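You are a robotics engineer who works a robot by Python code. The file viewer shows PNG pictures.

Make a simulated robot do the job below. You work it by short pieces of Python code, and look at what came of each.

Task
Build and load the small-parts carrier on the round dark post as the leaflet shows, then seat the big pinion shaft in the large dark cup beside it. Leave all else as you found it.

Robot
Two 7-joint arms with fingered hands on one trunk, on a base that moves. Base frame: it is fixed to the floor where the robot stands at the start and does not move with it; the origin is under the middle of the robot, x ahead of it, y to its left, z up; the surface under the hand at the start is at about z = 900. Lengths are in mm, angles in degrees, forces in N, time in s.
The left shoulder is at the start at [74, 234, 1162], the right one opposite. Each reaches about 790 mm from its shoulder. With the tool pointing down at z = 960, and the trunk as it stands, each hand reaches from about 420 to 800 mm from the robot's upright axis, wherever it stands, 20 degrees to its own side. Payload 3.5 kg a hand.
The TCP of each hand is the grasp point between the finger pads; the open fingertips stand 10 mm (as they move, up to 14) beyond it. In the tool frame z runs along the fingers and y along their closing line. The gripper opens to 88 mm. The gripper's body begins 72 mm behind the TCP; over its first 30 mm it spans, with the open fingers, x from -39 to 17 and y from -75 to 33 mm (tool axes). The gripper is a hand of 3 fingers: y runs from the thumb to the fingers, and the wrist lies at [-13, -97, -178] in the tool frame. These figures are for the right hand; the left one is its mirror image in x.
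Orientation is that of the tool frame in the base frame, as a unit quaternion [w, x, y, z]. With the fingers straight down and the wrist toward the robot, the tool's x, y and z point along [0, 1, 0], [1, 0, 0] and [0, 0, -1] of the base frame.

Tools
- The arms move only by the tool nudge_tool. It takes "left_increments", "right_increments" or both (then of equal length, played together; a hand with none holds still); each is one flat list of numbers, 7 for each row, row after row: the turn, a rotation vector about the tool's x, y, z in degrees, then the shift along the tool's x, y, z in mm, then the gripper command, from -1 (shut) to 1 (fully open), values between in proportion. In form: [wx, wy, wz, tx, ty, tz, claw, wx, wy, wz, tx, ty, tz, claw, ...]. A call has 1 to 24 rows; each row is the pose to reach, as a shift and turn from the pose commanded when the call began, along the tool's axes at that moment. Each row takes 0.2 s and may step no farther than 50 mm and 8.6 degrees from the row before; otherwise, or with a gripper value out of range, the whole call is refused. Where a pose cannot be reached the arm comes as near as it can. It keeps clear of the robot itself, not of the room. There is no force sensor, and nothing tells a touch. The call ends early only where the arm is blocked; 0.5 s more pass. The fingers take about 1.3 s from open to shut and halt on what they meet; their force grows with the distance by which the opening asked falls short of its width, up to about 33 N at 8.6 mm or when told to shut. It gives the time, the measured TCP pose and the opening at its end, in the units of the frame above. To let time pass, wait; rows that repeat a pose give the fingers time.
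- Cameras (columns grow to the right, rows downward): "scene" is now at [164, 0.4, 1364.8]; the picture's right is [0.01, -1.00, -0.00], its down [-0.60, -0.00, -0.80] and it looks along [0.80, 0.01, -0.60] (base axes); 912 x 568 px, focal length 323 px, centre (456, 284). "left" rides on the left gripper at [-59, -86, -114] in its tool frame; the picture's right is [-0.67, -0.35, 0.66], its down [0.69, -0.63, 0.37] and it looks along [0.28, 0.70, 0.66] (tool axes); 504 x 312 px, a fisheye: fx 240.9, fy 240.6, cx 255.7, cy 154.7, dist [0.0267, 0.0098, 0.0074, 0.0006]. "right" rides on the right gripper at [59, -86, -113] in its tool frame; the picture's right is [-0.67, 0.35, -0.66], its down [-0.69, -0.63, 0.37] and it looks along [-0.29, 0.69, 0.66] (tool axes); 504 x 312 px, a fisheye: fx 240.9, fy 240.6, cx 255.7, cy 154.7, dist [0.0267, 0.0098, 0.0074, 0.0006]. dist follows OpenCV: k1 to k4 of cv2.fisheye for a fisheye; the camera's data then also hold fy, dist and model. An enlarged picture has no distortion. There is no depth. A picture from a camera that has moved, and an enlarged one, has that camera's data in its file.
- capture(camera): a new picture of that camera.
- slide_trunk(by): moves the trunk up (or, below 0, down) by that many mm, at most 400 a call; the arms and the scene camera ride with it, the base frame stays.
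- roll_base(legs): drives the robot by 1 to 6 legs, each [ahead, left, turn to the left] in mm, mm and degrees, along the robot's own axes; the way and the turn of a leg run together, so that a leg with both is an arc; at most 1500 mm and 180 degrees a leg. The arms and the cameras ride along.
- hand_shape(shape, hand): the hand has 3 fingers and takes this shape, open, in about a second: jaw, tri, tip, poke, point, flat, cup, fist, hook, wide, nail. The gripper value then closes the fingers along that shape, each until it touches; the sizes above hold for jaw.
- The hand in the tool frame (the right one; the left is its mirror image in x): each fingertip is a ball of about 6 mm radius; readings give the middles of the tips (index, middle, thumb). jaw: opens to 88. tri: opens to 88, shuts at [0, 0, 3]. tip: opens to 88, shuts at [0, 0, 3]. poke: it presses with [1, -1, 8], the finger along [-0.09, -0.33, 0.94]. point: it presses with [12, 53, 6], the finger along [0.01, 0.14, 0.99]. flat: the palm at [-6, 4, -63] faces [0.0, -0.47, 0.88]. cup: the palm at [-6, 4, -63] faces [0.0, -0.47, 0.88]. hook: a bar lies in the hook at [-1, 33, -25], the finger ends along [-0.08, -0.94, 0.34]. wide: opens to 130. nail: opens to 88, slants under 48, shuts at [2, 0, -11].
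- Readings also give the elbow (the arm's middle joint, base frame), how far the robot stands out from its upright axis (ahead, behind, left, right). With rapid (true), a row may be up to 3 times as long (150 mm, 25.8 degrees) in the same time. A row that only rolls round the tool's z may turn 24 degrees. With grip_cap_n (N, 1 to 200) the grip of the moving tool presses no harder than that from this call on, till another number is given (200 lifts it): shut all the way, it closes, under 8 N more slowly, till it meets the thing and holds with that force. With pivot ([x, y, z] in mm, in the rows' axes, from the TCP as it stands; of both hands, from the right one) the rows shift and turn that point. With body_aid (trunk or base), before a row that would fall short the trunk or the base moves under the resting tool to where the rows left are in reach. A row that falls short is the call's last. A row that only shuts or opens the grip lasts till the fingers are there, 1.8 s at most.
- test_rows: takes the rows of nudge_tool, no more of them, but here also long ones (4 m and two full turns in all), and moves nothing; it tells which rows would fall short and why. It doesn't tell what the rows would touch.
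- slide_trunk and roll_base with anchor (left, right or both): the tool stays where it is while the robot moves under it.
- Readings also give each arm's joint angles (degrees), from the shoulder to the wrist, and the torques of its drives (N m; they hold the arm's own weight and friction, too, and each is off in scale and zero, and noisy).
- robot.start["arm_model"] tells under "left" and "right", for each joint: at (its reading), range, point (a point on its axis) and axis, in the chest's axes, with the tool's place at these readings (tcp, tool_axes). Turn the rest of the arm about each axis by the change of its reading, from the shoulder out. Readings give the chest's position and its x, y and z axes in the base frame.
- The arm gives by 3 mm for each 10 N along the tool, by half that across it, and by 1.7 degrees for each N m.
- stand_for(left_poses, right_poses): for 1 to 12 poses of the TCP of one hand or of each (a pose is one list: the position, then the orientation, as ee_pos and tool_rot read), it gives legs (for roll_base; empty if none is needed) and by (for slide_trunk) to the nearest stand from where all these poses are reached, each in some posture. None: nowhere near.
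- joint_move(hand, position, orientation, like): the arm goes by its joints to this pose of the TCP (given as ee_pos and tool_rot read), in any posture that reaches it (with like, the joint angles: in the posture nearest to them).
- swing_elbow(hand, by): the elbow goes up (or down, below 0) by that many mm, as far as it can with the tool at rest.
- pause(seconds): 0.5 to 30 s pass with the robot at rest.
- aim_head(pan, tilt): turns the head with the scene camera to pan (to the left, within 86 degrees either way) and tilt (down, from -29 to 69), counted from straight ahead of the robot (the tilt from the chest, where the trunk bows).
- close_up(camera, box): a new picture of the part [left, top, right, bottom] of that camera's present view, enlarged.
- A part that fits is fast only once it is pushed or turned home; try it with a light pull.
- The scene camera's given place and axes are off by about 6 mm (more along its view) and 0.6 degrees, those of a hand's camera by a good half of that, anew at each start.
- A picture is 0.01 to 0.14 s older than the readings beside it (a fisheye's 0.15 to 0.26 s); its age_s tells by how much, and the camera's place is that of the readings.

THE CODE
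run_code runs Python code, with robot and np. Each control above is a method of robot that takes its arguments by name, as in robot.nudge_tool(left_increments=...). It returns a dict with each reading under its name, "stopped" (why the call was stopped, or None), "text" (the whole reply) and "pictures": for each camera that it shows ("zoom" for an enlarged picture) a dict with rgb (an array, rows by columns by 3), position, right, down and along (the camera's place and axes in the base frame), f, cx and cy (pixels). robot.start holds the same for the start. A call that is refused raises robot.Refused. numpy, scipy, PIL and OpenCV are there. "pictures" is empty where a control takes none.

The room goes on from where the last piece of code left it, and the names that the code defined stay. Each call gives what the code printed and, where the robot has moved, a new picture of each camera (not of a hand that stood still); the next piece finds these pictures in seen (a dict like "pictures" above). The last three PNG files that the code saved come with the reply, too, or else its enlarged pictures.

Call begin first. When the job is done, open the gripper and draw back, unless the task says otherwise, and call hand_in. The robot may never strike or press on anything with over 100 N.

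Request:
begin()

```text
The code runs in /workdir/runs/start0.
t: 0.0
left_ee_pos: [483.4, 154.1, 1128.1]
left_tool_rot: [-0.001, 0.707, 0.707, -0.001]
left_finger_gap: 87.8
left_shape: jaw
left_fingertips: [[-4.8, 49.0, 2.2], [9.0, 50.0, 3.1], [0.4, -49.2, 0.0]]
left_joint angles: [96.9, 68.1, -56.2, 119.0, 112.4, -112.2, 108.4]
left_joint torques: [10.63, 2.02, 4.31, -0.61, -0.19, -0.11, 0.04]
left_elbow: [291.4, 429.7, 1234.8]
right_ee_pos: [472.4, -302.2, 1183.9]
right_tool_rot: [-0.002, 0.707, 0.707, -0.001]
right_finger_gap: 87.6
right_shape: jaw
right_fingertips: [[4.7, 48.5, 2.4], [-8.7, 50.6, 2.8], [0.1, -50.2, 1.7]]
right_joint angles: [90.4, 92.0, -46.5, 113.6, -123.3, 104.2, -166.2]
right_joint torques: [10.17, 4.88, 2.54, -2.35, -0.28, -0.07, 0.08]
right_elbow: [186.8, -502.5, 1247.6]
trunk travel left (down, up): [-225.0, 230.0]
robot x, y, heading: [1.1, -1.8, -0.1]
stands out: [548.0, 230.0, 495.0, 568.0]
chest position: [16.2, -1.3, 1147.7]
chest axes: [[0.9898, 0.0001, -0.1427], [0.0, 1.0, 0.0005], [0.1427, -0.0005, 0.9898]]
head pan, tilt: [0.6, 28.9]
at 0 s; pictures: scene, right, left
```

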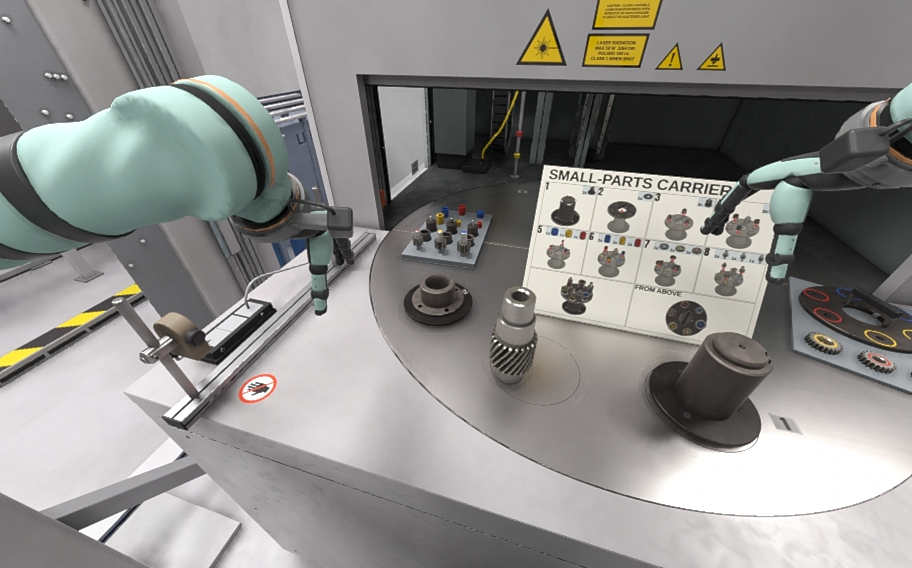

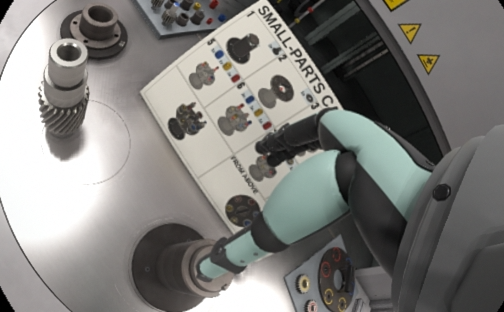

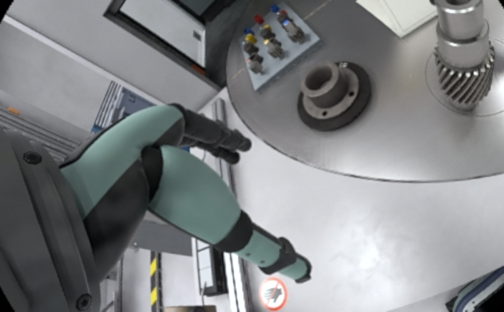

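```python
from PIL import Image
import cv2, json
def save(p,name):
    Image.fromarray(np.asarray(p['rgb']).astype(np.uint8)).save(name)
r=robot.close_up(camera='scene',box=[520,160,780,345]); save(r['pictures']['zoom'],'a.png'); print(r['pictures']['zoom']['rgb'].shape)
print({k:v for k,v in r['pictures']['zoom'].items() if k!='rgb'})
r=robot.close_up(camera='scene',box=[380,190,530,330]); save(r['pictures']['zoom'],'b.png')
r=robot.close_up(camera='scene',box=[762,270,912,400]); save(r['pictures']['zoom'],'c.png')
print(robot.start.keys())
print(robot.start['arm_model'])
```

```text
(568, 912, 3)
{'position': array([1.6400e+02, 4.0000e-01, 1.3648e+03]), 'right': array([ 0.0102, -0.9999, -0.002 ]), 'down': array([-0.6036, -0.0046, -0.7973]), 'along': array([ 0.7972,  0.0093, -0.6036]), 'f': 993.0, 'cx': -139.6, 'cy': 380.7, 'age_s': 0.022}
dict_keys(['stopped', 'text', 't', 'left_ee_pos', 'left_tool_rot', 'left_finger_gap', 'left_shape', 'left_fingertips', 'left_joint angles', 'left_joint torques', 'left_elbow', 'right_ee_pos', 'right_tool_rot', 'right_finger_gap', 'right_shape', 'right_fingertips', 'right_joint angles', 'right_joint torques', 'right_elbow', 'trunk travel left (down, up)', 'robot x, y, heading', 'stands out', 'chest position', 'chest axes', 'head pan, tilt', 'pictures', 'arm_model'])
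{'left': {'at': [96.91, 68.12, -56.18, 119.01, 112.41, -112.15, 108.44], 'range': [[-66.0, 170.0], [-23.0, 147.0], [-147.0, 147.0], [2.0, 144.0], [-164.0, 164.0], [-164.0, 164.0], [-172.0, 172.0]], 'point': [[36.5, 173.6, 0.8], [56.2, 234.4, 22.1], [112.6, 299.3, 49.5], [260.8, 431.2, 126.5], [302.7, 352.9, 162.9], [341.0, 168.4, 210.7], [380.1, 168.4, 172.0]], 'axis': [[0.0008, -0.9555, -0.2951], [-0.1232, -0.2929, 0.9482], [-0.6249, -0.7194, -0.3034], [0.5315, -0.1072, -0.8403], [-0.1972, 0.9491, -0.2458], [-0.9336, 0.2729, -0.2324], [-0.7108, 0.0002, 0.7034]], 'slides': [False, False, False, False, False, False, False], 'tcp': [462.5, 155.7, 48.7], 'tool_axes': [[-0.0008, 1.0, -0.001], [0.9895, 0.0009, 0.1444], [0.1444, -0.0009, -0.9895]]}, 'right': {'at': [90.38, 91.97, -46.49, 113.61, -123.32, 104.18, -166.24], 'range': [[-66.0, 170.0], [-23.0, 147.0], [-147.0, 147.0], [2.0, 144.0], [-164.0, 164.0], [-164.0, 164.0], [-172.0, 172.0]], 'point': [[36.4, -172.5, 0.9], [56.3, -233.9, 20.2], [79.9, -317.1, 46.2], [155.1, -500.1, 124.5], [218.6, -453.9, 179.5], [321.7, -313.2, 265.3], [360.8, -313.2, 226.6]], 'axis': [[-0.0009, -0.9552, 0.296], [0.0095, -0.296, -0.9552], [0.2616, -0.9212, 0.288], [-0.6714, 0.0407, 0.74], [0.5306, 0.7235, 0.4416], [0.2104, 0.8411, -0.4983], [0.7107, 0.0001, -0.7035]], 'slides': [False, False, False, False, False, False, False], 'tcp': [443.2, -300.5, 103.3], 'tool_axes': [[-0.0003, 1.0, -0.0001], [0.9896, 0.0003, 0.1442], [0.1442, 0.0, -0.9896]]}}
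at 0 s; pictures: a.png, b.png, c.png
```

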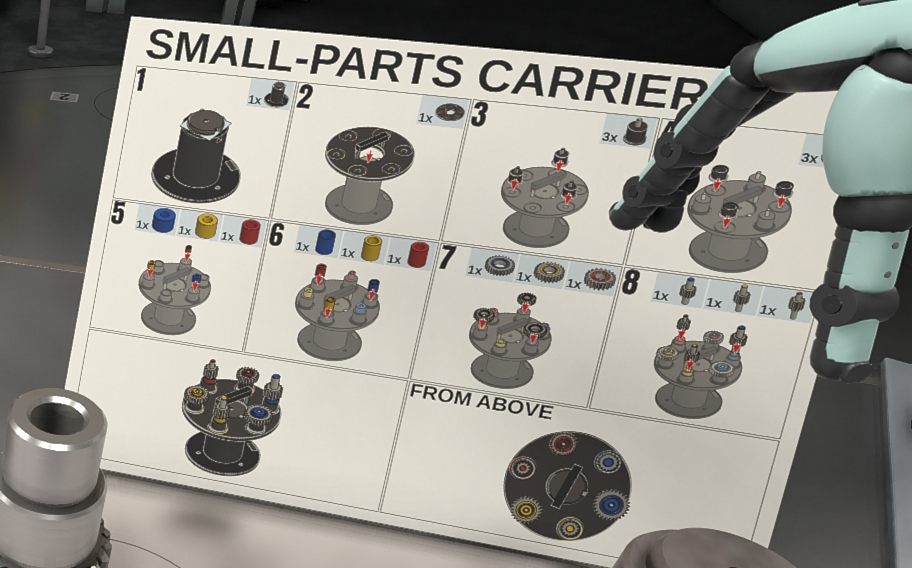

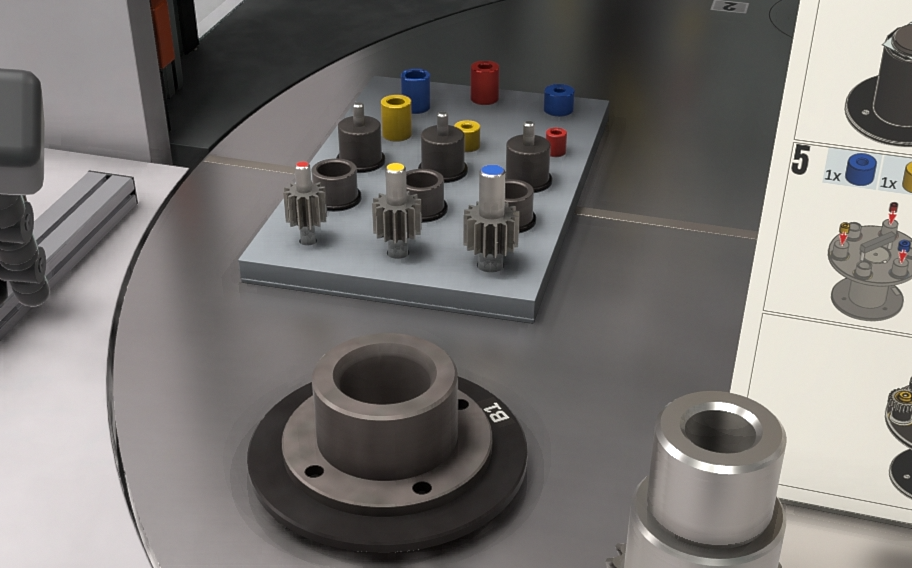

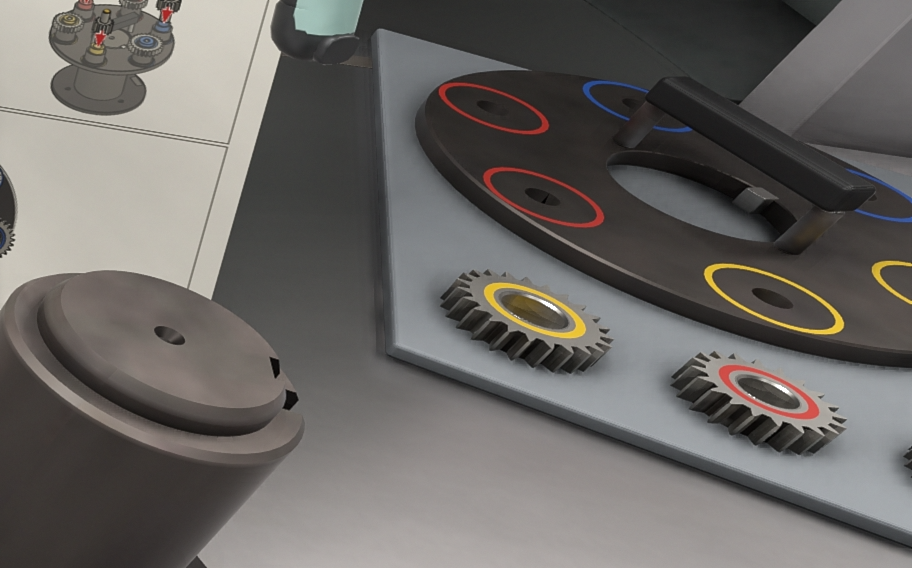

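```python
from scipy.spatial.transform import Rotation as Rot
import time
def Q2R(q): return Rot.from_quat([q[1],q[2],q[3],q[0]]).as_matrix()
def R2Q(R):
    q=Rot.from_matrix(R).as_quat(); return [q[3],q[0],q[1],q[2]]
def zoom(cam,box,name=None):
    r=robot.close_up(camera=cam,box=[float(b) for b in box]); p=r['pictures']['zoom']
    if name: save(p,name)
    return p
zoom('scene',[525,175,665,262],'a.png')
zoom('scene',[525,220,665,307],'b.png')
zoom('scene',[630,235,770,345],'c.png')
```

```text
at 0 s; pictures: a.png, b.png, c.png
```

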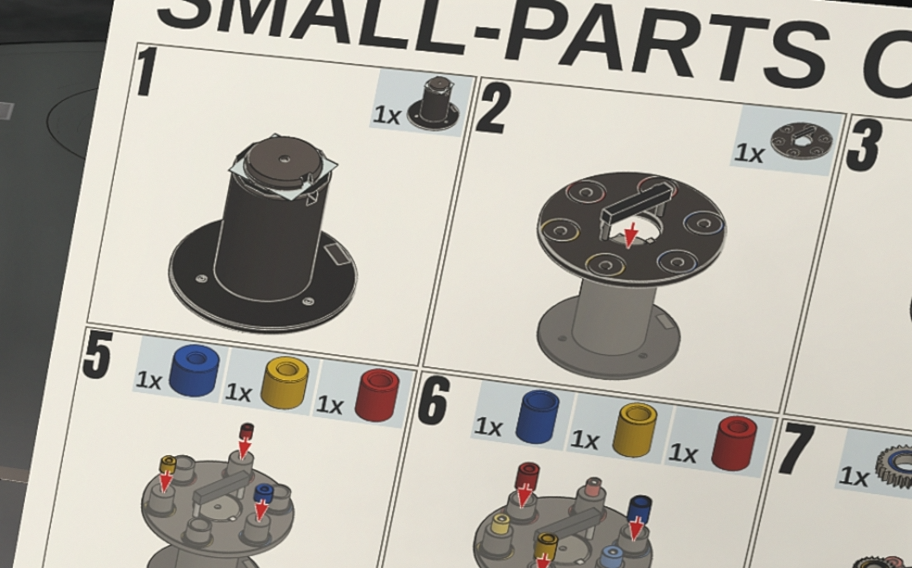

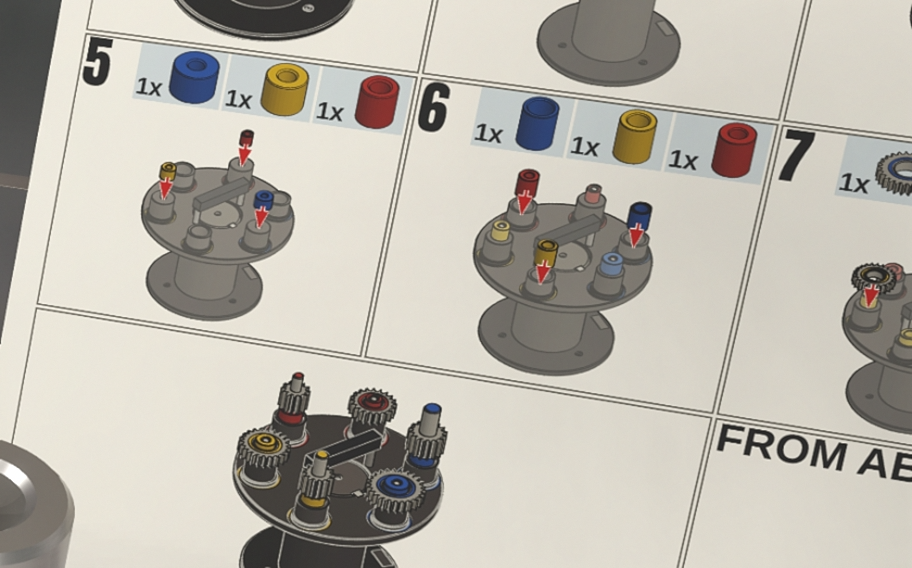

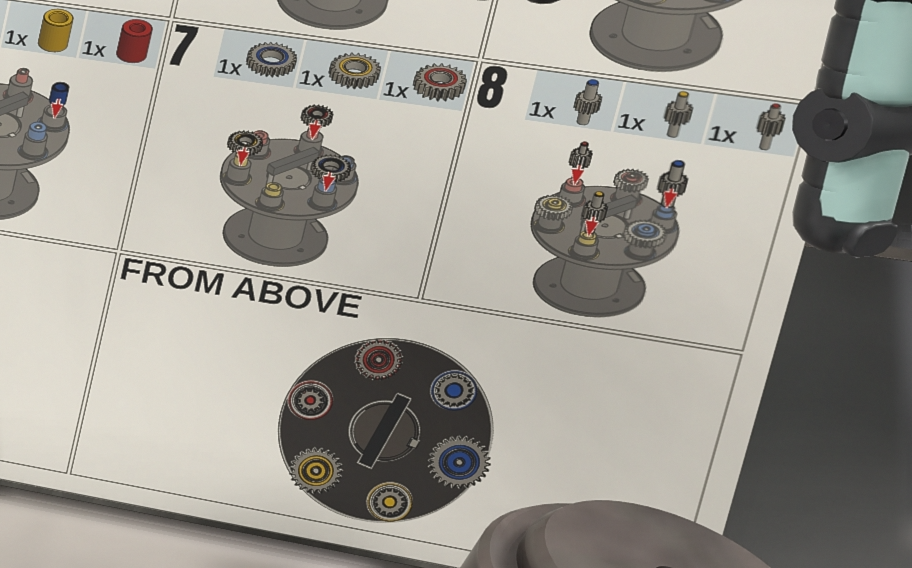

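```python
r=robot.aim_head(pan=-40,tilt=35)
print(r['text'])
print(r['pictures'].keys())
```

```text
t: 1.5
left_ee_pos: [483.0, 154.2, 1128.2]
left_tool_rot: [-0.001, 0.707, 0.707, -0.001]
left_finger_gap: 87.8
left_shape: jaw
left_fingertips: [[-4.8, 49.0, 2.2], [9.0, 50.0, 3.1], [0.4, -49.2, 0.0]]
left_joint angles: [97.0, 68.2, -56.2, 119.0, 112.5, -112.2, 108.5]
left_joint torques: [10.62, 1.74, 4.19, -0.77, -0.17, -0.06, 0.07]
left_elbow: [291.4, 429.7, 1234.8]
right_ee_pos: [471.9, -302.5, 1183.7]
right_tool_rot: [-0.002, 0.707, 0.707, -0.001]
right_finger_gap: 87.6
right_shape: jaw
right_fingertips: [[4.7, 48.5, 2.4], [-8.7, 50.6, 2.8], [0.1, -50.2, 1.7]]
right_joint angles: [90.3, 92.0, -46.5, 113.6, -123.2, 104.2, -166.3]
right_joint torques: [10.06, 4.68, 2.57, -2.46, -0.27, -0.04, 0.06]
right_elbow: [186.1, -500.5, 1248.3]
trunk travel left (down, up): [-225.0, 230.0]
robot x, y, heading: [1.1, -1.8, -0.1]
stands out: [547.0, 230.0, 495.0, 569.0]
chest position: [16.2, -1.4, 1147.7]
chest axes: [[0.9898, 0.0001, -0.1427], [0.0, 1.0, 0.0005], [0.1427, -0.0005, 0.9898]]
head pan, tilt: [-40.0, 35.0]
dict_keys([])
at 1 s; pictures: scene
```

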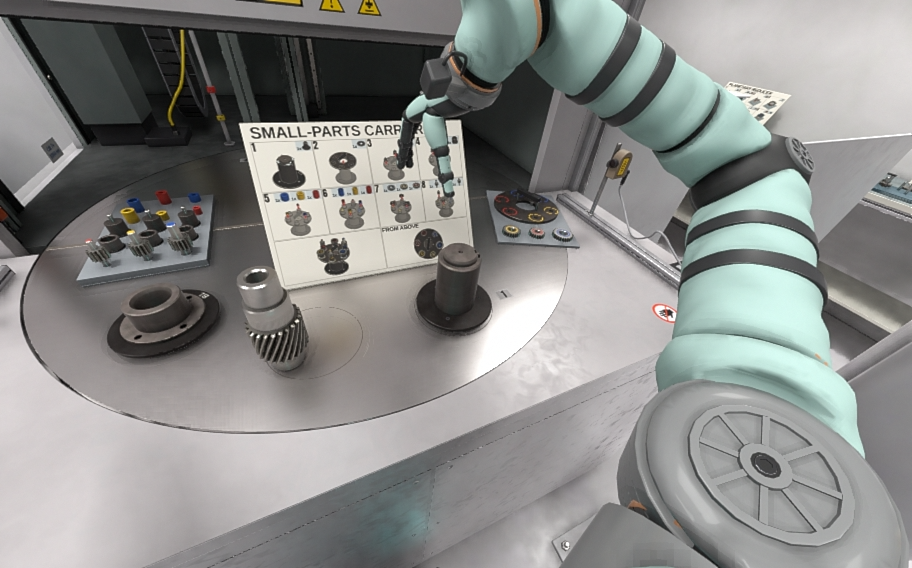

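```python
np.set_printoptions(precision=2,suppress=True,linewidth=160)
def camR(p): return np.array([p['right'],p['down'],p['along']],float).T
def ray(p,u,v):
    R=camR(p)
    if 'dist' in p:
        K=np.array([[p['f'],0,p['cx']],[0,p['fy'],p['cy']],[0,0,1.]])
        xy=cv2.fisheye.undistortPoints(np.array([[[u,v]]],float),K,np.array(p['dist'],float))[0,0]
        d=np.array([xy[0],xy[1],1.])
    else:
        d=np.array([(u-p['cx'])/p['f'],(v-p['cy'])/p.get('fy',p['f']),1.])
    d=R@d
    return np.array(p['position'],float),d/np.linalg.norm(d)
def hit(p,u,v,z):
    o,d=ray(p,u,v); return o+d*(z-o[2])/d[2]
def proj(p,X):
    X=np.atleast_2d(np.array(X,float)); c=(X-np.array(p['position']))@camR(p)
    if 'dist' in p:
        r=np.hypot(c[:,0],c[:,1]); th=np.arctan2(r,c[:,2]); k=p['dist']
        td=th*(1+k[0]*th**2+k[1]*th**4+k[2]*th**6+k[3]*th**8)
        s=td/np.maximum(r,1e-9)
        return np.c_[p['f']*c[:,0]*s+p['cx'],p['fy']*c[:,1]*s+p['cy']]
    return np.c_[p['f']*c[:,0]/c[:,2]+p['cx'],p.get('fy',p['f'])*c[:,1]/c[:,2]+p['cy']]
def tri(rays):
    A=np.zeros((3,3));b=np.zeros(3)
    for o,d in rays:
        M=np.eye(3)-np.outer(d,d);A+=M;b+=M@o
    X=np.linalg.solve(A,b)
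    return X,[float(np.linalg.norm(np.cross(X-o,d))) for o,d in rays]
S0=robot.start['pictures']; S1=seen['scene']
print({k:v for k,v in S0['left'].items() if k!='rgb'})
print({k:v for k,v in S1.items() if k!='rgb'})
print('shaft top',tri([ray(S0['scene'],519,295),ray(S0['right'],68,52),ray(S1,255,276)]))
print('cup top',tri([ray(S0['scene'],437,283),ray(S0['right'],100,13),ray(S0['left'],319,78),ray(S1,150,299)]))
print('post top',tri([ray(S0['scene'],741,347),ray(S1,462,251)]))
for n,uv in dict(postbase=(455,308),trayR=[(486,191),(497,242),(578,248)],trayL=[(77,281),(209,265),(214,195),(115,201)],leaf=[(285,289),(472,258)],gears=[(512,231),(538,233),(563,235)],plate=(525,207)).items():
    for q in np.atleast_2d(uv): print(n,hit(S1,*q,900))
zoom('scene',[470,175,600,256],'a.png')
zoom('scene',[410,230,510,340],'b.png')
```

```text
{'position': array([ 399.1,   94.6, 1242.6]), 'right': array([-0.35, -0.67, -0.65]), 'down': array([-0.63,  0.68, -0.37]), 'along': array([ 0.69,  0.29, -0.66]), 'f': 240.9, 'cx': 255.7, 'cy': 154.7, 'fy': 240.6, 'dist': array([0.03, 0.01, 0.01, 0.  ]), 'model': 'fisheye', 'age_s': 0.211}
{'position': array([ 138. ,  -60.3, 1358.5]), 'right': array([-0.64, -0.77,  0.09]), 'down': array([-0.55,  0.37, -0.75]), 'along': array([ 0.54, -0.53, -0.66]), 'f': 323.4, 'cx': 456.0, 'cy': 284.0, 'age_s': 0.033}
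shaft top (array([ 523.55,  -85.04, 1074.13]), [0.613290495409419, 0.888887273343699, 1.4836107285546605])
cup top (array([701.63,  46.59, 965.57]), [4.394338918472327, 0.9652742462738735, 5.709725262734919, 2.1814170593477256])
post top (array([ 476.97, -395.94, 1020.7 ]), [1.2144876917898395, 1.214487691789742])
postbase [ 459.82 -379.45  900.  ]
trayR [ 813.66 -803.7   900.  ]
trayR [ 581.4  -621.23  900.  ]
trayR [ 444.74 -787.82  900.  ]
trayL [918.93 162.73 900.  ]
trayL [847.92 -35.18 900.  ]
trayL [1167.65 -108.15  900.  ]
trayL [1241.56   92.49  900.  ]
leaf [ 692.48 -133.99  900.  ]
leaf [ 565.35 -519.58  900.  ]
gears [ 597.28 -695.79  900.  ]
gears [ 551.24 -751.82  900.  ]
gears [ 506.28 -805.92  900.  ]
plate [ 671.74 -835.61  900.  ]
at 1 s; pictures: a.png, b.png
```

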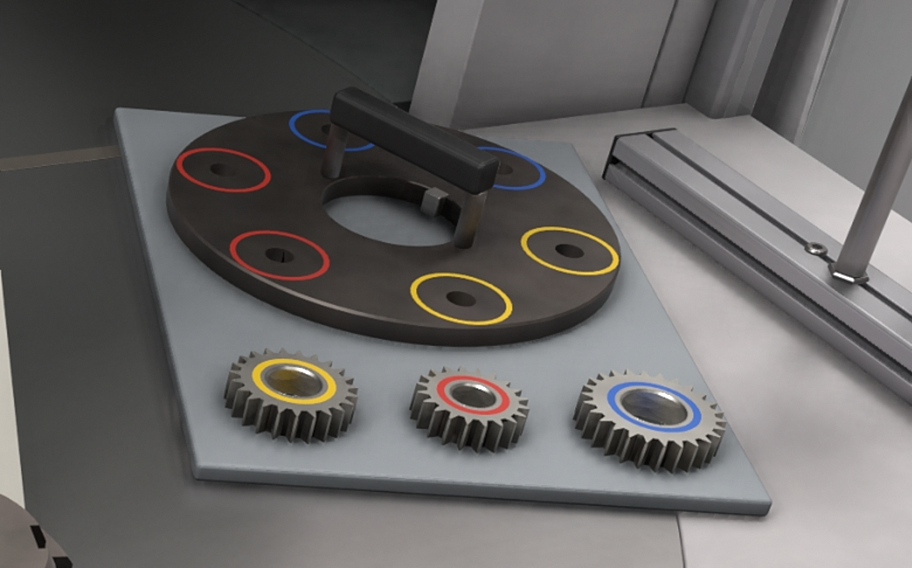

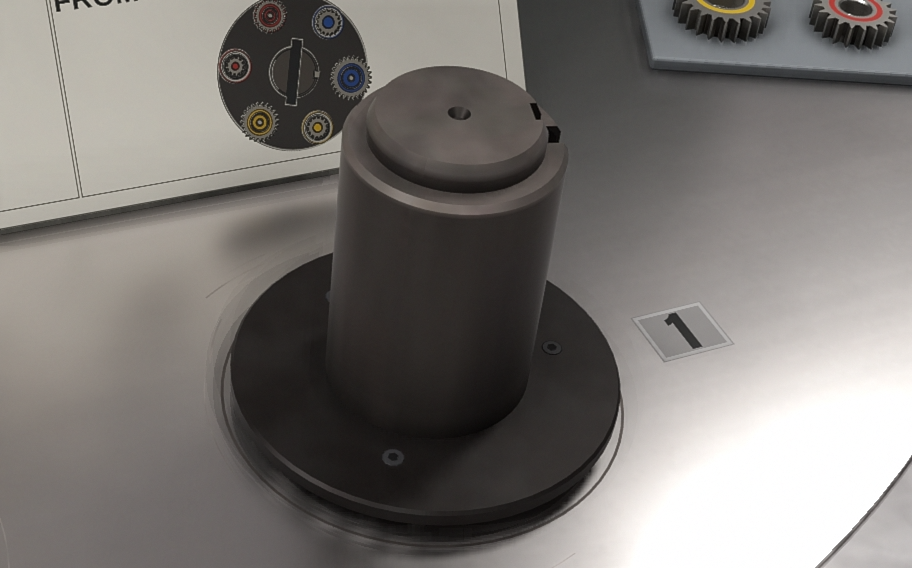

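```python
for uv in [(125,393),(190,430),(420,495),(660,568),(385,228),(360,75),(912,105),(385,200)]:
    print(uv,hit(S0['scene'],*uv,895))
for uv in [(140,568),(660,355),(530,200),(570,195)]:
    print(uv,hit(S1,*uv,895))
pics={}
for i,(pan,tilt) in enumerate([(-20,65),(35,40),(-20,15)]):
    robot.aim_head(pan=pan,tilt=tilt)
    p=robot.capture(camera='scene')['pictures']['scene']; pics[i]=p; save(p,'abc'[i]+'.png')
```

```text
(125, 393) [478.89 557.04 895.  ]
(190, 430) [416.17 405.61 895.  ]
(420, 495) [332.19  49.57 895.  ]
(660, 568) [ 262.48 -224.77  895.  ]
(385, 228) [1072.57  232.34  895.  ]
(360, 75) [6504.72 1655.32  895.  ]
(912, 105) [ 3423.68 -3977.3    895.  ]
(385, 200) [1292.91  273.23  895.  ]
(140, 568) [361.42 120.17 895.  ]
(660, 355) [ 148.43 -623.62  895.  ]
(530, 200) [ 701.25 -896.06  895.  ]
(570, 195) [  654.42 -1052.69   895.  ]
at 6 s; pictures: scene, a.png, b.png, c.png
```

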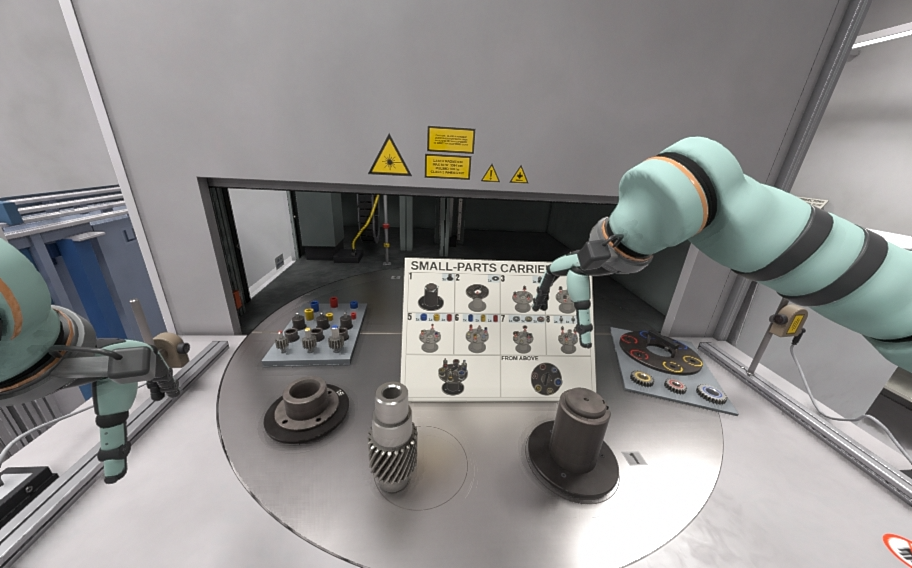

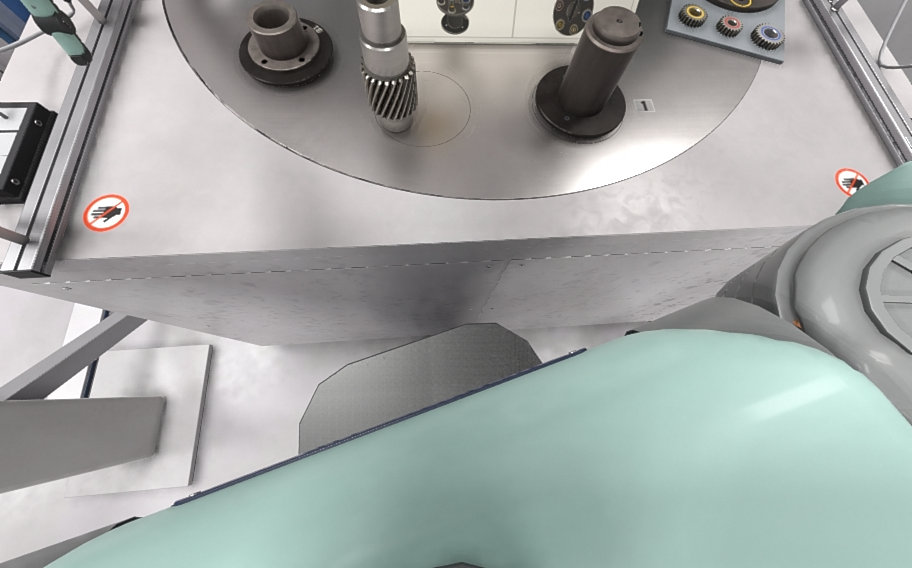

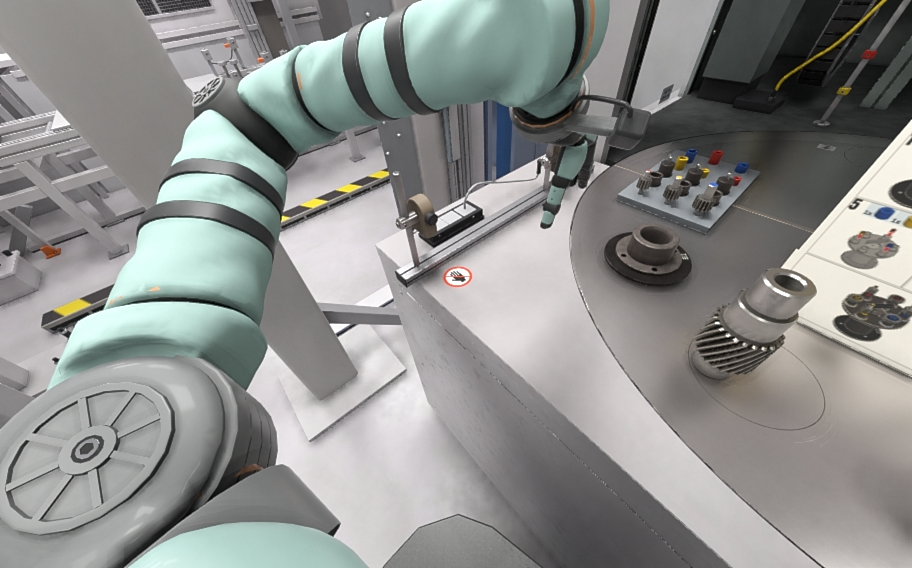

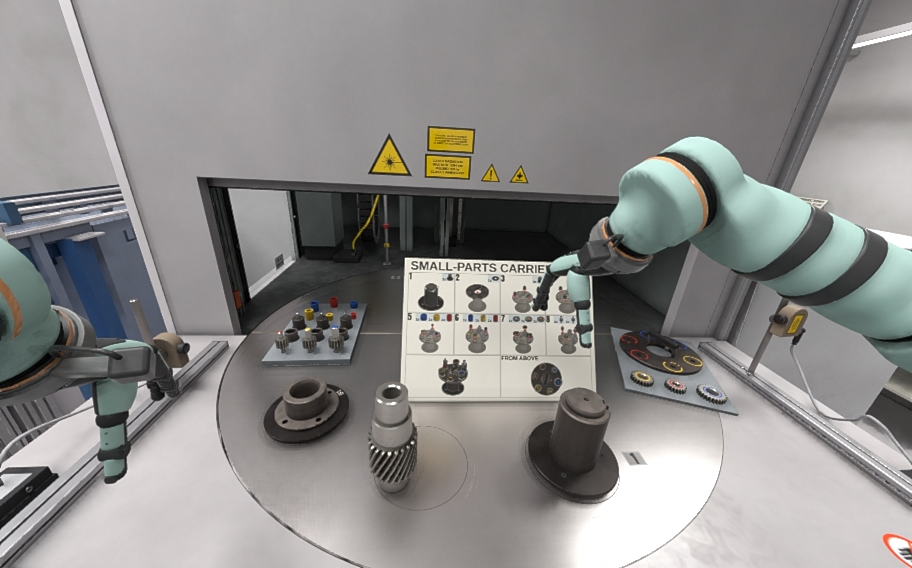

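```python
A,B,C=pics[0],pics[1],pics[2]
s=S0['scene']
print('lintel L',tri([ray(s,358,76),ray(C,198,178)]))
print('lintel inner',tri([ray(s,368,86),ray(C,213,188)]))
print('tray FL',tri([ray(s,401,254),ray(C,262,361),ray(B,615,197),ray(S1,77,281),ray(S0['left'],255,91)]))
print('tray FR',tri([ray(s,475,264),ray(C,350,361),ray(B,707,230),ray(S1,209,265),ray(S0['left'],320,38),ray(S0['right'],160,40)]))
print('tray BR',tri([ray(s,494,214),ray(C,367,305),ray(B,760,171),ray(S1,214,195)]))
print('red long',tri([ray(s,462,206),ray(C,334,298),ray(B,718,152),ray(S1,163,192),ray(S0['left'],257,18)]))
print('blue long',tri([ray(s,445,208),ray(C,315,302),ray(B,691,151),ray(S1,133,196),ray(S0['left'],275,7)]))
print('trayR FL',tri([ray(s,792,346),ray(C,624,387),ray(A,664,31),ray(S1,497,242)]))
print('trayR FR',tri([ray(C,737,411),ray(A,783,60),ray(S1,578,246)]))
print('leaf TL',tri([ray(s,544,166),ray(C,405,258),ray(S1,239,123),ray(S0['right'],275,-5)]))
print('leaf BL',tri([ray(s,521,310),ray(C,401,400),ray(S1,285,289)]))
print('leaf BR',tri([ray(C,596,400),ray(S1,472,258)]))
for uv in [(300,450),(305,400),(320,385),(400,342),(470,323),(495,323),(525,340),(540,363)]: print('base',hit(A,*uv,350), hit(A,*uv,250))
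for uv in [(262,345),(620,325)]: print('foot',hit(A,*uv,0))
for uv in [(60,260),(400,243),(800,222)]: print('edge',hit(A,*uv,895))
down=[0,0.7071,0.7071,0]
for P in [(900,60,960),(1000,50,960),(1100,20,960),(1150,0,960)]:
    try: print(P,robot.stand_for(left_poses=[list(P)+down])['text'])
    except Exception as e: print(e)
```

```text
lintel L (array([1033.6 ,  233.45, 1300.63]), [2.467582576447748, 2.4675825764474353])
lintel inner (array([1089.51,  227.01, 1274.46]), [1.2070637112719702, 1.2070637112721445])
tray FL (array([897.79, 155.56, 909.77]), [1.0047990350964588, 1.088201947128733, 9.272277399477868, 2.6891844631004735, 7.6655408675851575])
tray FR (array([842.45, -38.45, 911.22]), [2.8952220187306765, 2.7036280277195046, 2.1369872918286412, 7.101903226477774, 13.66206047383648, 7.138569820543257])
tray BR (array([1097.39, -103.71,  929.67]), [4.014600972410741, 3.5925538957757426, 2.601536935186384, 1.9052799703274033])
red long (array([1143.52,   -8.62,  940.31]), [2.623397513146535, 1.4787103697894837, 3.3149743876265707, 2.306235061396648, 4.340603713266523])
blue long (array([ 768.15,   22.29, 1095.22]), [6.894367199916488, 12.549432941991592, 26.746329309333667, 16.77070420482463, 13.753881684283405])
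trayR FL (array([ 592.91, -638.14,  889.65]), [4.346839885582114, 1.4212664954328498, 3.0175535089556065, 2.7220775386249163])
trayR FR (array([ 448.53, -796.46,  903.05]), [1.9366056864667691, 3.0701395747672584, 3.05880669106482])
leaf TL (array([ 840.04, -171.75, 1164.29]), [6.747958095987872, 5.001734215944332, 1.7957627754449916, 13.24200526160942])
leaf BL (array([ 677.12, -129.47,  911.28]), [2.5344883308600767, 3.753952654316675, 2.7833080526871674])
leaf BR (array([ 560.43, -516.37,  908.16]), [3.5257830741054077, 3.5257830741056226])
base [ 88.61 379.79 350.  ] [ 85.33 421.28 250.  ]
base [207.58 341.36 350.  ] [216.58 378.88 250.  ]
base [232.75 294.19 350.  ] [244.35 326.85 250.  ]
base [273.48  49.08 350.  ] [289.28  56.44 250.  ]
base [ 258.27 -166.37  350.  ] [ 272.5  -181.25  250.  ]
base [ 233.12 -238.49  350.  ] [ 244.76 -260.81  250.  ]
base [ 155.15 -305.18  350.  ] [ 158.74 -334.39  250.  ]
base [  78.15 -320.59  350.  ] [  73.79 -351.39  250.  ]
foot [496.17 585.72   0.  ]
foot [  91.14 -814.72    0.  ]
edge [438.7 399.1 895. ]
edge [320.74 -31.3  895.  ]
edge [ 159.81 -624.92  895.  ]
(900, 60, 960) legs: [[75.0, 150.0, 0.0], [0.0, 0.0, -90.0]]
by: 0.0
(1000, 50, 960) legs: None
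by: None
(1100, 20, 960) legs: None
by: None
(1150, 0, 960) legs: None
by: None
at 6 s; pictures: scene
```

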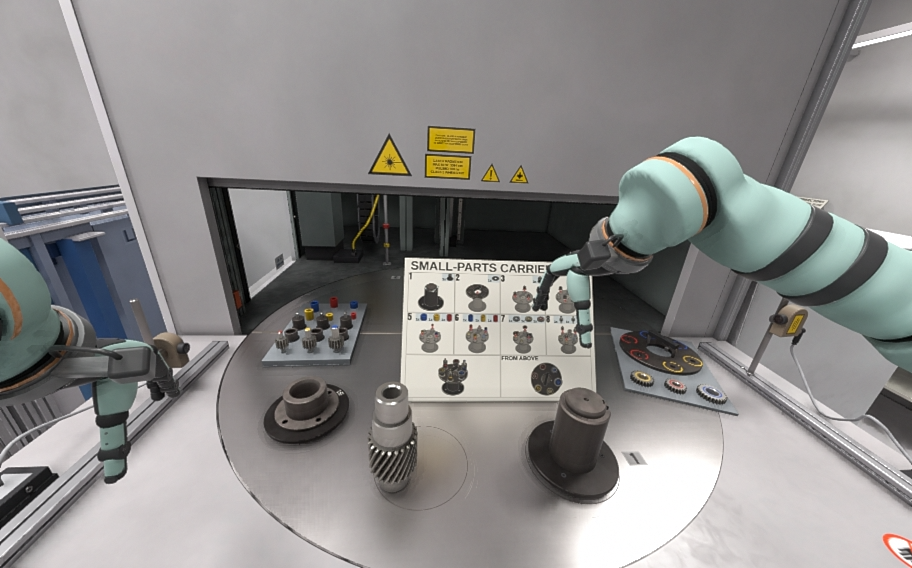

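```python
ST={'r':None}; GRIP={'left':1.0,'right':1.0}
def upd(r):
    if 'left_ee_pos' in r: ST['r']=r
    if r.get('stopped'): print('STOPPED:',r['stopped'])
    return r
def read():
    r=robot.pause(seconds=0.5); return upd(r)
def pose(h):
    r=ST['r']; return np.array(r[h+'_ee_pos'],float),Q2R(r[h+'_tool_rot'])
def brief():
    r=ST['r']
    for h in('left','right'):
        print(h,np.array(r[h+'_ee_pos']),np.round(r[h+'_tool_rot'],3).tolist(),'gap',r[h+'_finger_gap'],'q',r[h+'_joint angles'],'elb',r[h+'_elbow'])
    print('base',r['robot x, y, heading'],'chest',r['chest position'],r['chest axes'][0],'trunk',r['trunk travel left (down, up)'],'out',r['stands out'],'t',r['t'])
r=read()
print(repr(r['left_tool_rot']),repr(r['left_ee_pos']))
r=upd(robot.slide_trunk(by=-100,anchor='both')); brief()
r=upd(robot.slide_trunk(by=-125,anchor='both')); brief()
```

```text
[-0.001, 0.707, 0.707, -0.001] [483.0, 154.2, 1128.2]
left [ 482.4  155.6 1128.5] [-0.001, 0.707, 0.707, -0.001] gap 87.8 q [118.3, 71.9, -55.5, 114.4, 131.8, -123.8, 112.6] elb [311.0, 421.7, 1194.6]
right [ 472.  -302.6 1184.2] [-0.002, 0.707, 0.707, -0.001] gap 87.7 q [154.2, 95.6, -96.9, 106.2, -111.5, 107.1, -172.6] elb [184.5, -484.6, 1224.4]
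base [1.1, -1.8, -0.1] chest [50.4, -1.2, 1058.3] [0.9663, 0.0001, -0.2573] trunk [-141.0, 314.0] out [547.0, 235.0, 488.0, 555.0] t 9.2
left [ 482.3  155.5 1128.8] [-0.001, 0.707, 0.707, -0.001] gap 87.8 q [120.9, 72.1, -55.8, 113.6, 133.8, -125.1, 113.1] elb [311.9, 420.6, 1190.5]
right [ 472.6 -301.5 1184. ] [-0.002, 0.707, 0.707, -0.001] gap 87.7 q [167.7, 94.5, -110.6, 104.9, -108.1, 104.8, -172.6] elb [176.8, -477.4, 1232.3]
base [1.1, -1.8, -0.1] chest [53.8, 0.5, 1049.5] [0.9629, 0.0001, -0.2698] trunk [-133.0, 321.0] out [547.0, 236.0, 487.0, 552.0] t 10.2
at 10 s; pictures: scene
```

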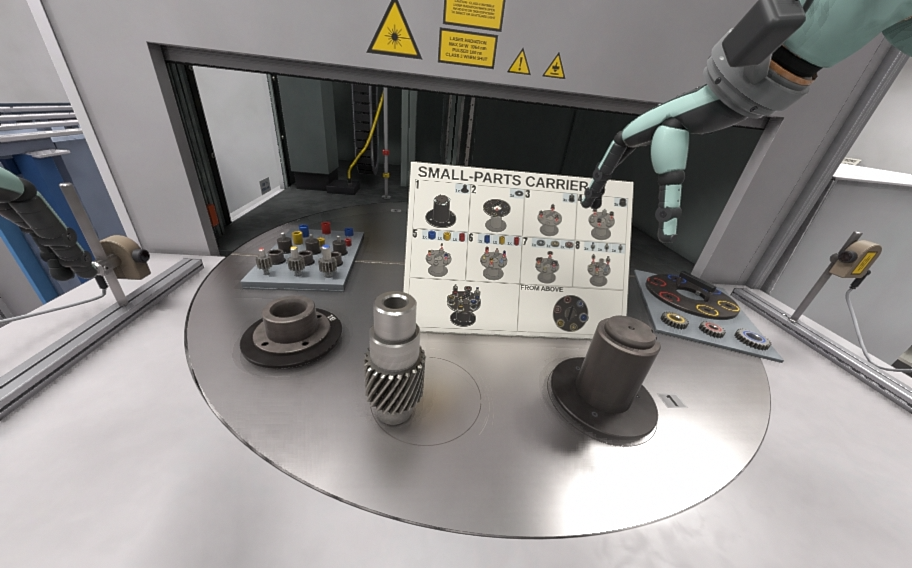

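```python
print(r['text'][-600:])
zoom('scene',[515,175,640,253],'a.png')
Z2=zoom('scene',[225,205,377,300],'b.png')
zoom('scene',[520,275,630,343],'c.png')
```

```text
jaw
right_fingertips: [[4.7, 48.5, 2.4], [-8.7, 50.6, 2.8], [0.1, -50.2, 1.7]]
right_joint angles: [167.7, 94.5, -110.6, 104.9, -108.1, 104.8, -172.6]
right_joint torques: [6.95, -7.35, 1.95, -3.27, -0.18, -0.08, 0.12]
right_elbow: [176.8, -477.4, 1232.3]
right hand out of reach, approached as far as the arm can: row 1
trunk travel left (down, up): [-133.0, 321.0]
robot x, y, heading: [1.1, -1.8, -0.1]
stands out: [547.0, 236.0, 487.0, 552.0]
chest position: [53.8, 0.5, 1049.5]
chest axes: [[0.9629, 0.0001, -0.2698], [0.0, 1.0, 0.0005], [0.2698, -0.0005, 0.9629]]
head pan, tilt: [-20.1, 15.1]
at 10 s; pictures: a.png, b.png, c.png
```

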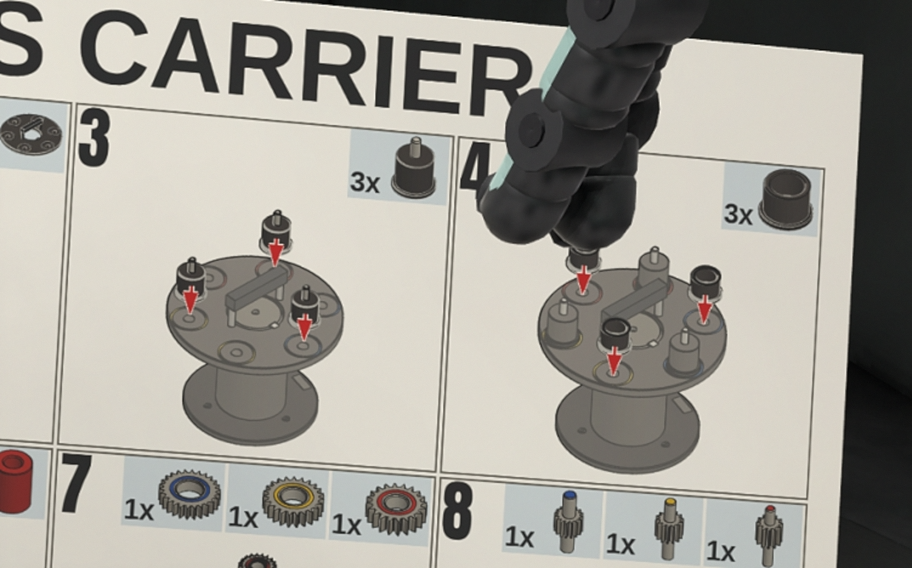

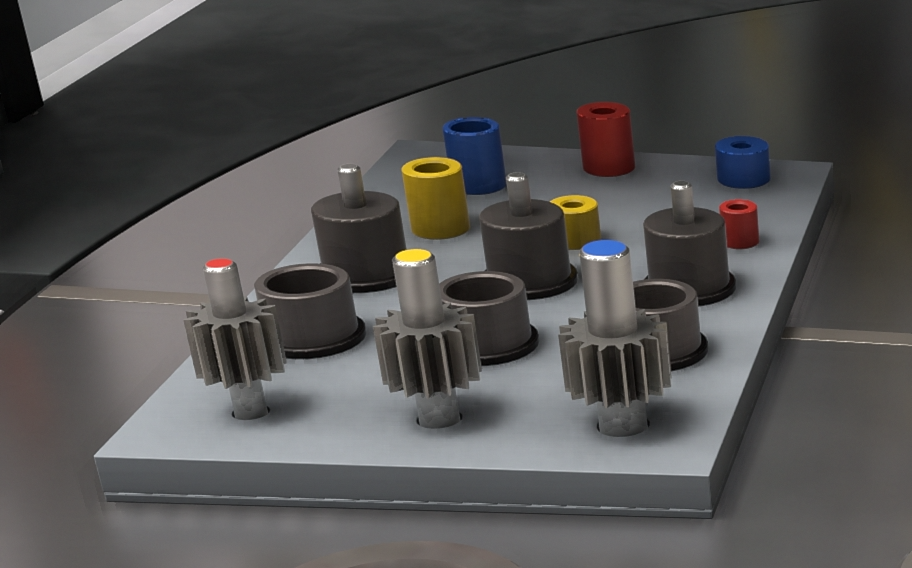

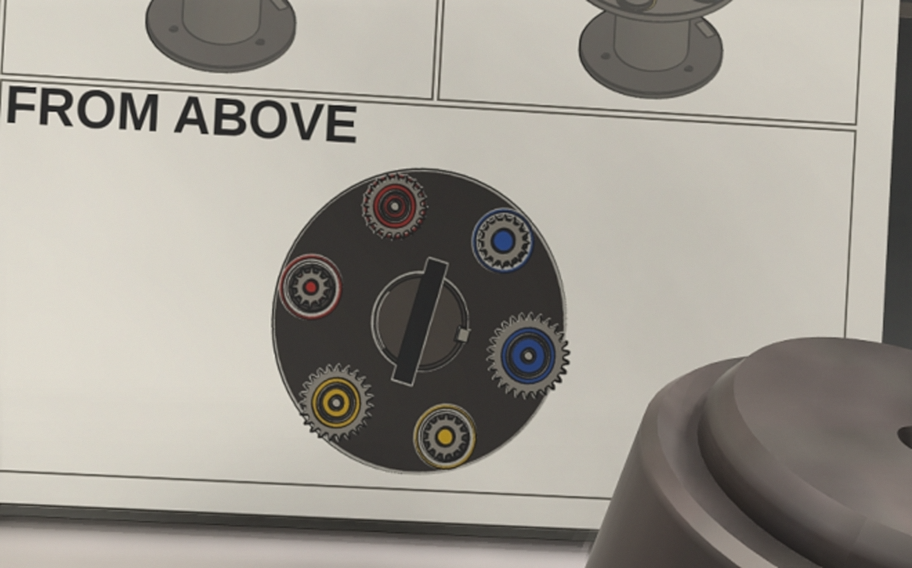

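```python
r=upd(robot.slide_trunk(by=100,anchor='both')); brief()
robot.aim_head(pan=0,tilt=20)
p=robot.capture(camera='scene')['pictures']['scene']
c=proj(p,[1000,20,920])[0]; print(c)
Z3=zoom('scene',[c[0]-76,c[1]-47,c[0]+76,c[1]+47],'a.png')
ZL=zoom('left',[225,0,325,95],'b.png')
print({k:v for k,v in ZL.items() if k!='rgb'})
```

```text
left [ 484.5  153.6 1126.9] [-0.001, 0.707, 0.707, -0.002] gap 87.8 q [95.3, 67.6, -56.3, 119.0, 110.9, -111.5, 108.1] elb [291.1, 430.6, 1239.3]
right [ 473.6 -301.  1183.5] [-0.002, 0.707, 0.707, -0.001] gap 87.7 q [149.1, 94.2, -119.4, 114.4, -106.0, 78.8, -156.4] elb [143.8, -478.9, 1330.1]
base [1.1, -1.8, -0.1] chest [12.9, -1.4, 1155.3] [0.9908, 0.0001, -0.1352] trunk [-233.0, 221.0] out [549.0, 230.0, 495.0, 560.0] t 12.4
[448.83 292.68]
{'position': array([ 398.8,   94.9, 1242. ]), 'right': array([-0.35, -0.67, -0.65]), 'down': array([-0.63,  0.69, -0.36]), 'along': array([ 0.69,  0.29, -0.66]), 'f': 998.7, 'cx': 155.8, 'cy': 757.1, 'age_s': 0.239}
at 14 s; pictures: scene, a.png, b.png
```

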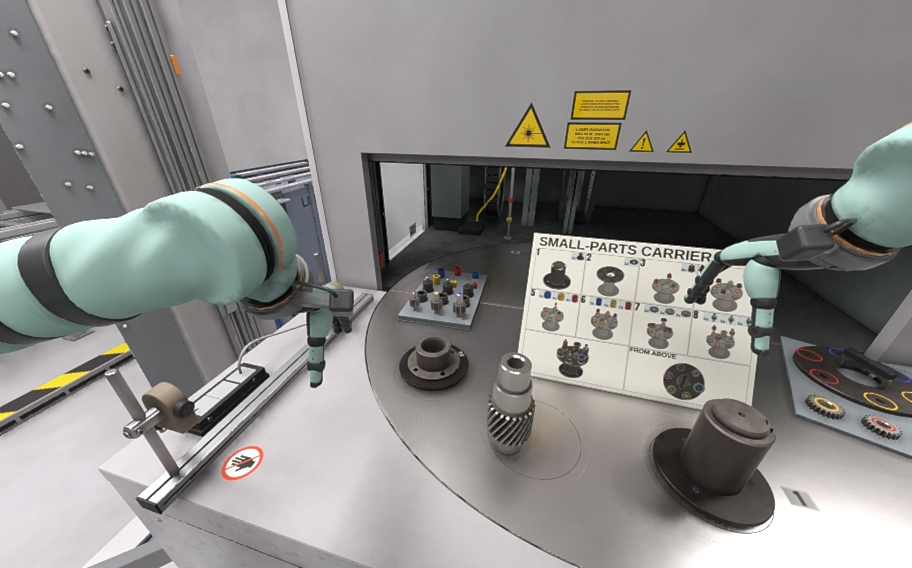

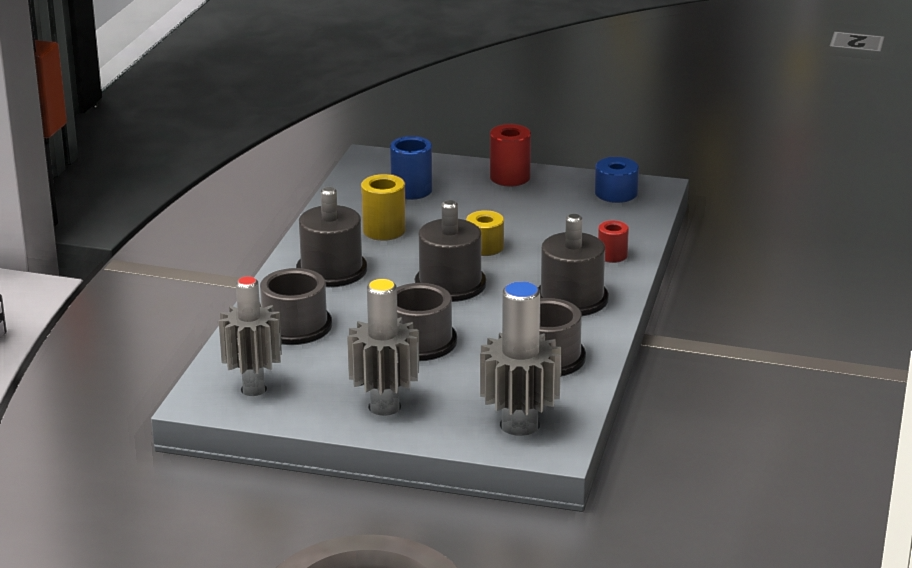

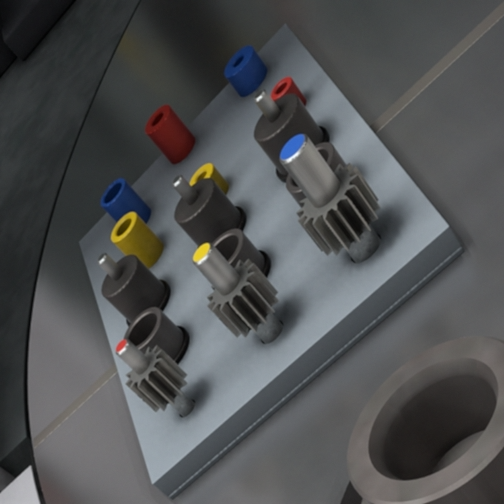

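```python
obs={
'pinionR':[(219,264),(247,281),(121,346)],
'pinionY':[(413,257),(382,285),(201,253)],
'pinionB':[(604,248),(521,289),(293,148)],
'cup1':[(300,279),(293,280),(144,327)],
'pin1':[(349,167),(329,190),(102,257)],
'pin2':[(517,175),(450,203),(179,181)],
'pin3':[(681,185),(574,217),(260,97)],
'longY':[(432,167),(383,183),(124,226)],
'longB':[(471,126),(411,145),(113,191)],
'longR':[(602,110),(510,131),(157,118)],
'shortY':[(574,204),(484,218),(206,174)],
'shortR':[(737,206),(613,227),(283,88)],
'shortB':[(741,145),(617,165),(239,63)],
'FL':[(95,457),(152,421),(153,484)],
'FR':[(709,475),(584,479),(447,226)],
'BR':[(833,163),(688,180),(286,24)],
'BL':[(398,140),(352,145),(79,242)]}
P0={}
for k,v in obs.items():
    X,e=tri([ray(p,*uv) for p,uv in zip((Z2,Z3,ZL),v)]); P0[k]=X
    print(k,X,np.round(e,1),'a,b',round(X[0]*.968-X[1]*.252),round(X[0]*.252+X[1]*.968), 'z=912:',hit(Z3,*v[1],912) if len(k)==2 else '')
def Rdown(yaw=0,tilt=0,az=None):
    # yaw: heading of tool y (thumb->fingers); tilt: lean of tool z from straight down toward azimuth az
    R=Rot.from_euler('z',yaw,degrees=True).as_matrix()@np.array([[0,1,0],[1,0,0],[0,0,-1.]])
    if tilt:
        az=yaw if az is None else az
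        ax=np.array([np.sin(np.radians(az)),-np.cos(np.radians(az)),0])
        R=Rot.from_rotvec(ax*np.radians(tilt)).as_matrix()@R
    return R
print(Rdown(0,45))
```

```text
pinionR [906.72 108.85 978.02] [1.9 3.8 5.6] a,b 850 334 z=912: 
pinionY [894.66  49.3  982.62] [2.  3.7 5.6] a,b 854 273 z=912: 
pinionB [879.48 -10.52 988.86] [1.7 3.4 5.1] a,b 854 211 z=912: 
cup1 [954.22  94.3  950.82] [2.5 2.7 5.2] a,b 900 332 z=912: 
pin1 [1010.6    81.33  970.69] [2.4 3.8 6.1] a,b 958 333 z=912: 
pin2 [999.29  22.33 968.85] [1.8 3.4 5.1] a,b 962 273 z=912: 
pin3 [990.58 -36.96 965.94] [2.  3.6 5.5] a,b 968 214 z=912: 
longY [1054.62   57.81  952.73] [2.6 3.8 6.3] a,b 1006 322 z=912: 
longB [1096.58   45.2   954.63] [3.  3.9 6.8] a,b 1050 320 z=912: 
longR [1116.56   -7.05  953.28] [3.1 3.7 6.8] a,b 1083 275 z=912: 
shortY [1029.26    5.16  944.62] [2.8 3.  5.4] a,b 995 264 z=912: 
shortR [1028.96  -58.42  940.51] [2.3 3.6 5.8] a,b 1011 203 z=912: 
shortB [1105.1   -64.38  938.45] [2.4 3.7 6. ] a,b 1086 216 z=912: 
FL [886.99 151.98 919.24] [1.1 4.6 5.6] a,b 820 371 z=912: [889.66 153.25 912.  ]
FR [844.9  -37.44 917.3 ] [1.5 4.4 5.9] a,b 827 177 z=912: [844.77 -37.1  912.  ]
BR [1121.46 -105.05  922.09] [2.7 4.3 6.9] a,b 1112 181 z=912: [1132.23 -106.24  912.  ]
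BL [1157.54   81.71  926.53] [2.9 4.4 7.2] a,b 1100 371 z=912: [1178.23   83.44  912.  ]
[[ 0.    0.71  0.71]
 [ 1.    0.    0.  ]
 [ 0.    0.71 -0.71]]
at 14 s; pictures: none, as the robot has not moved
```

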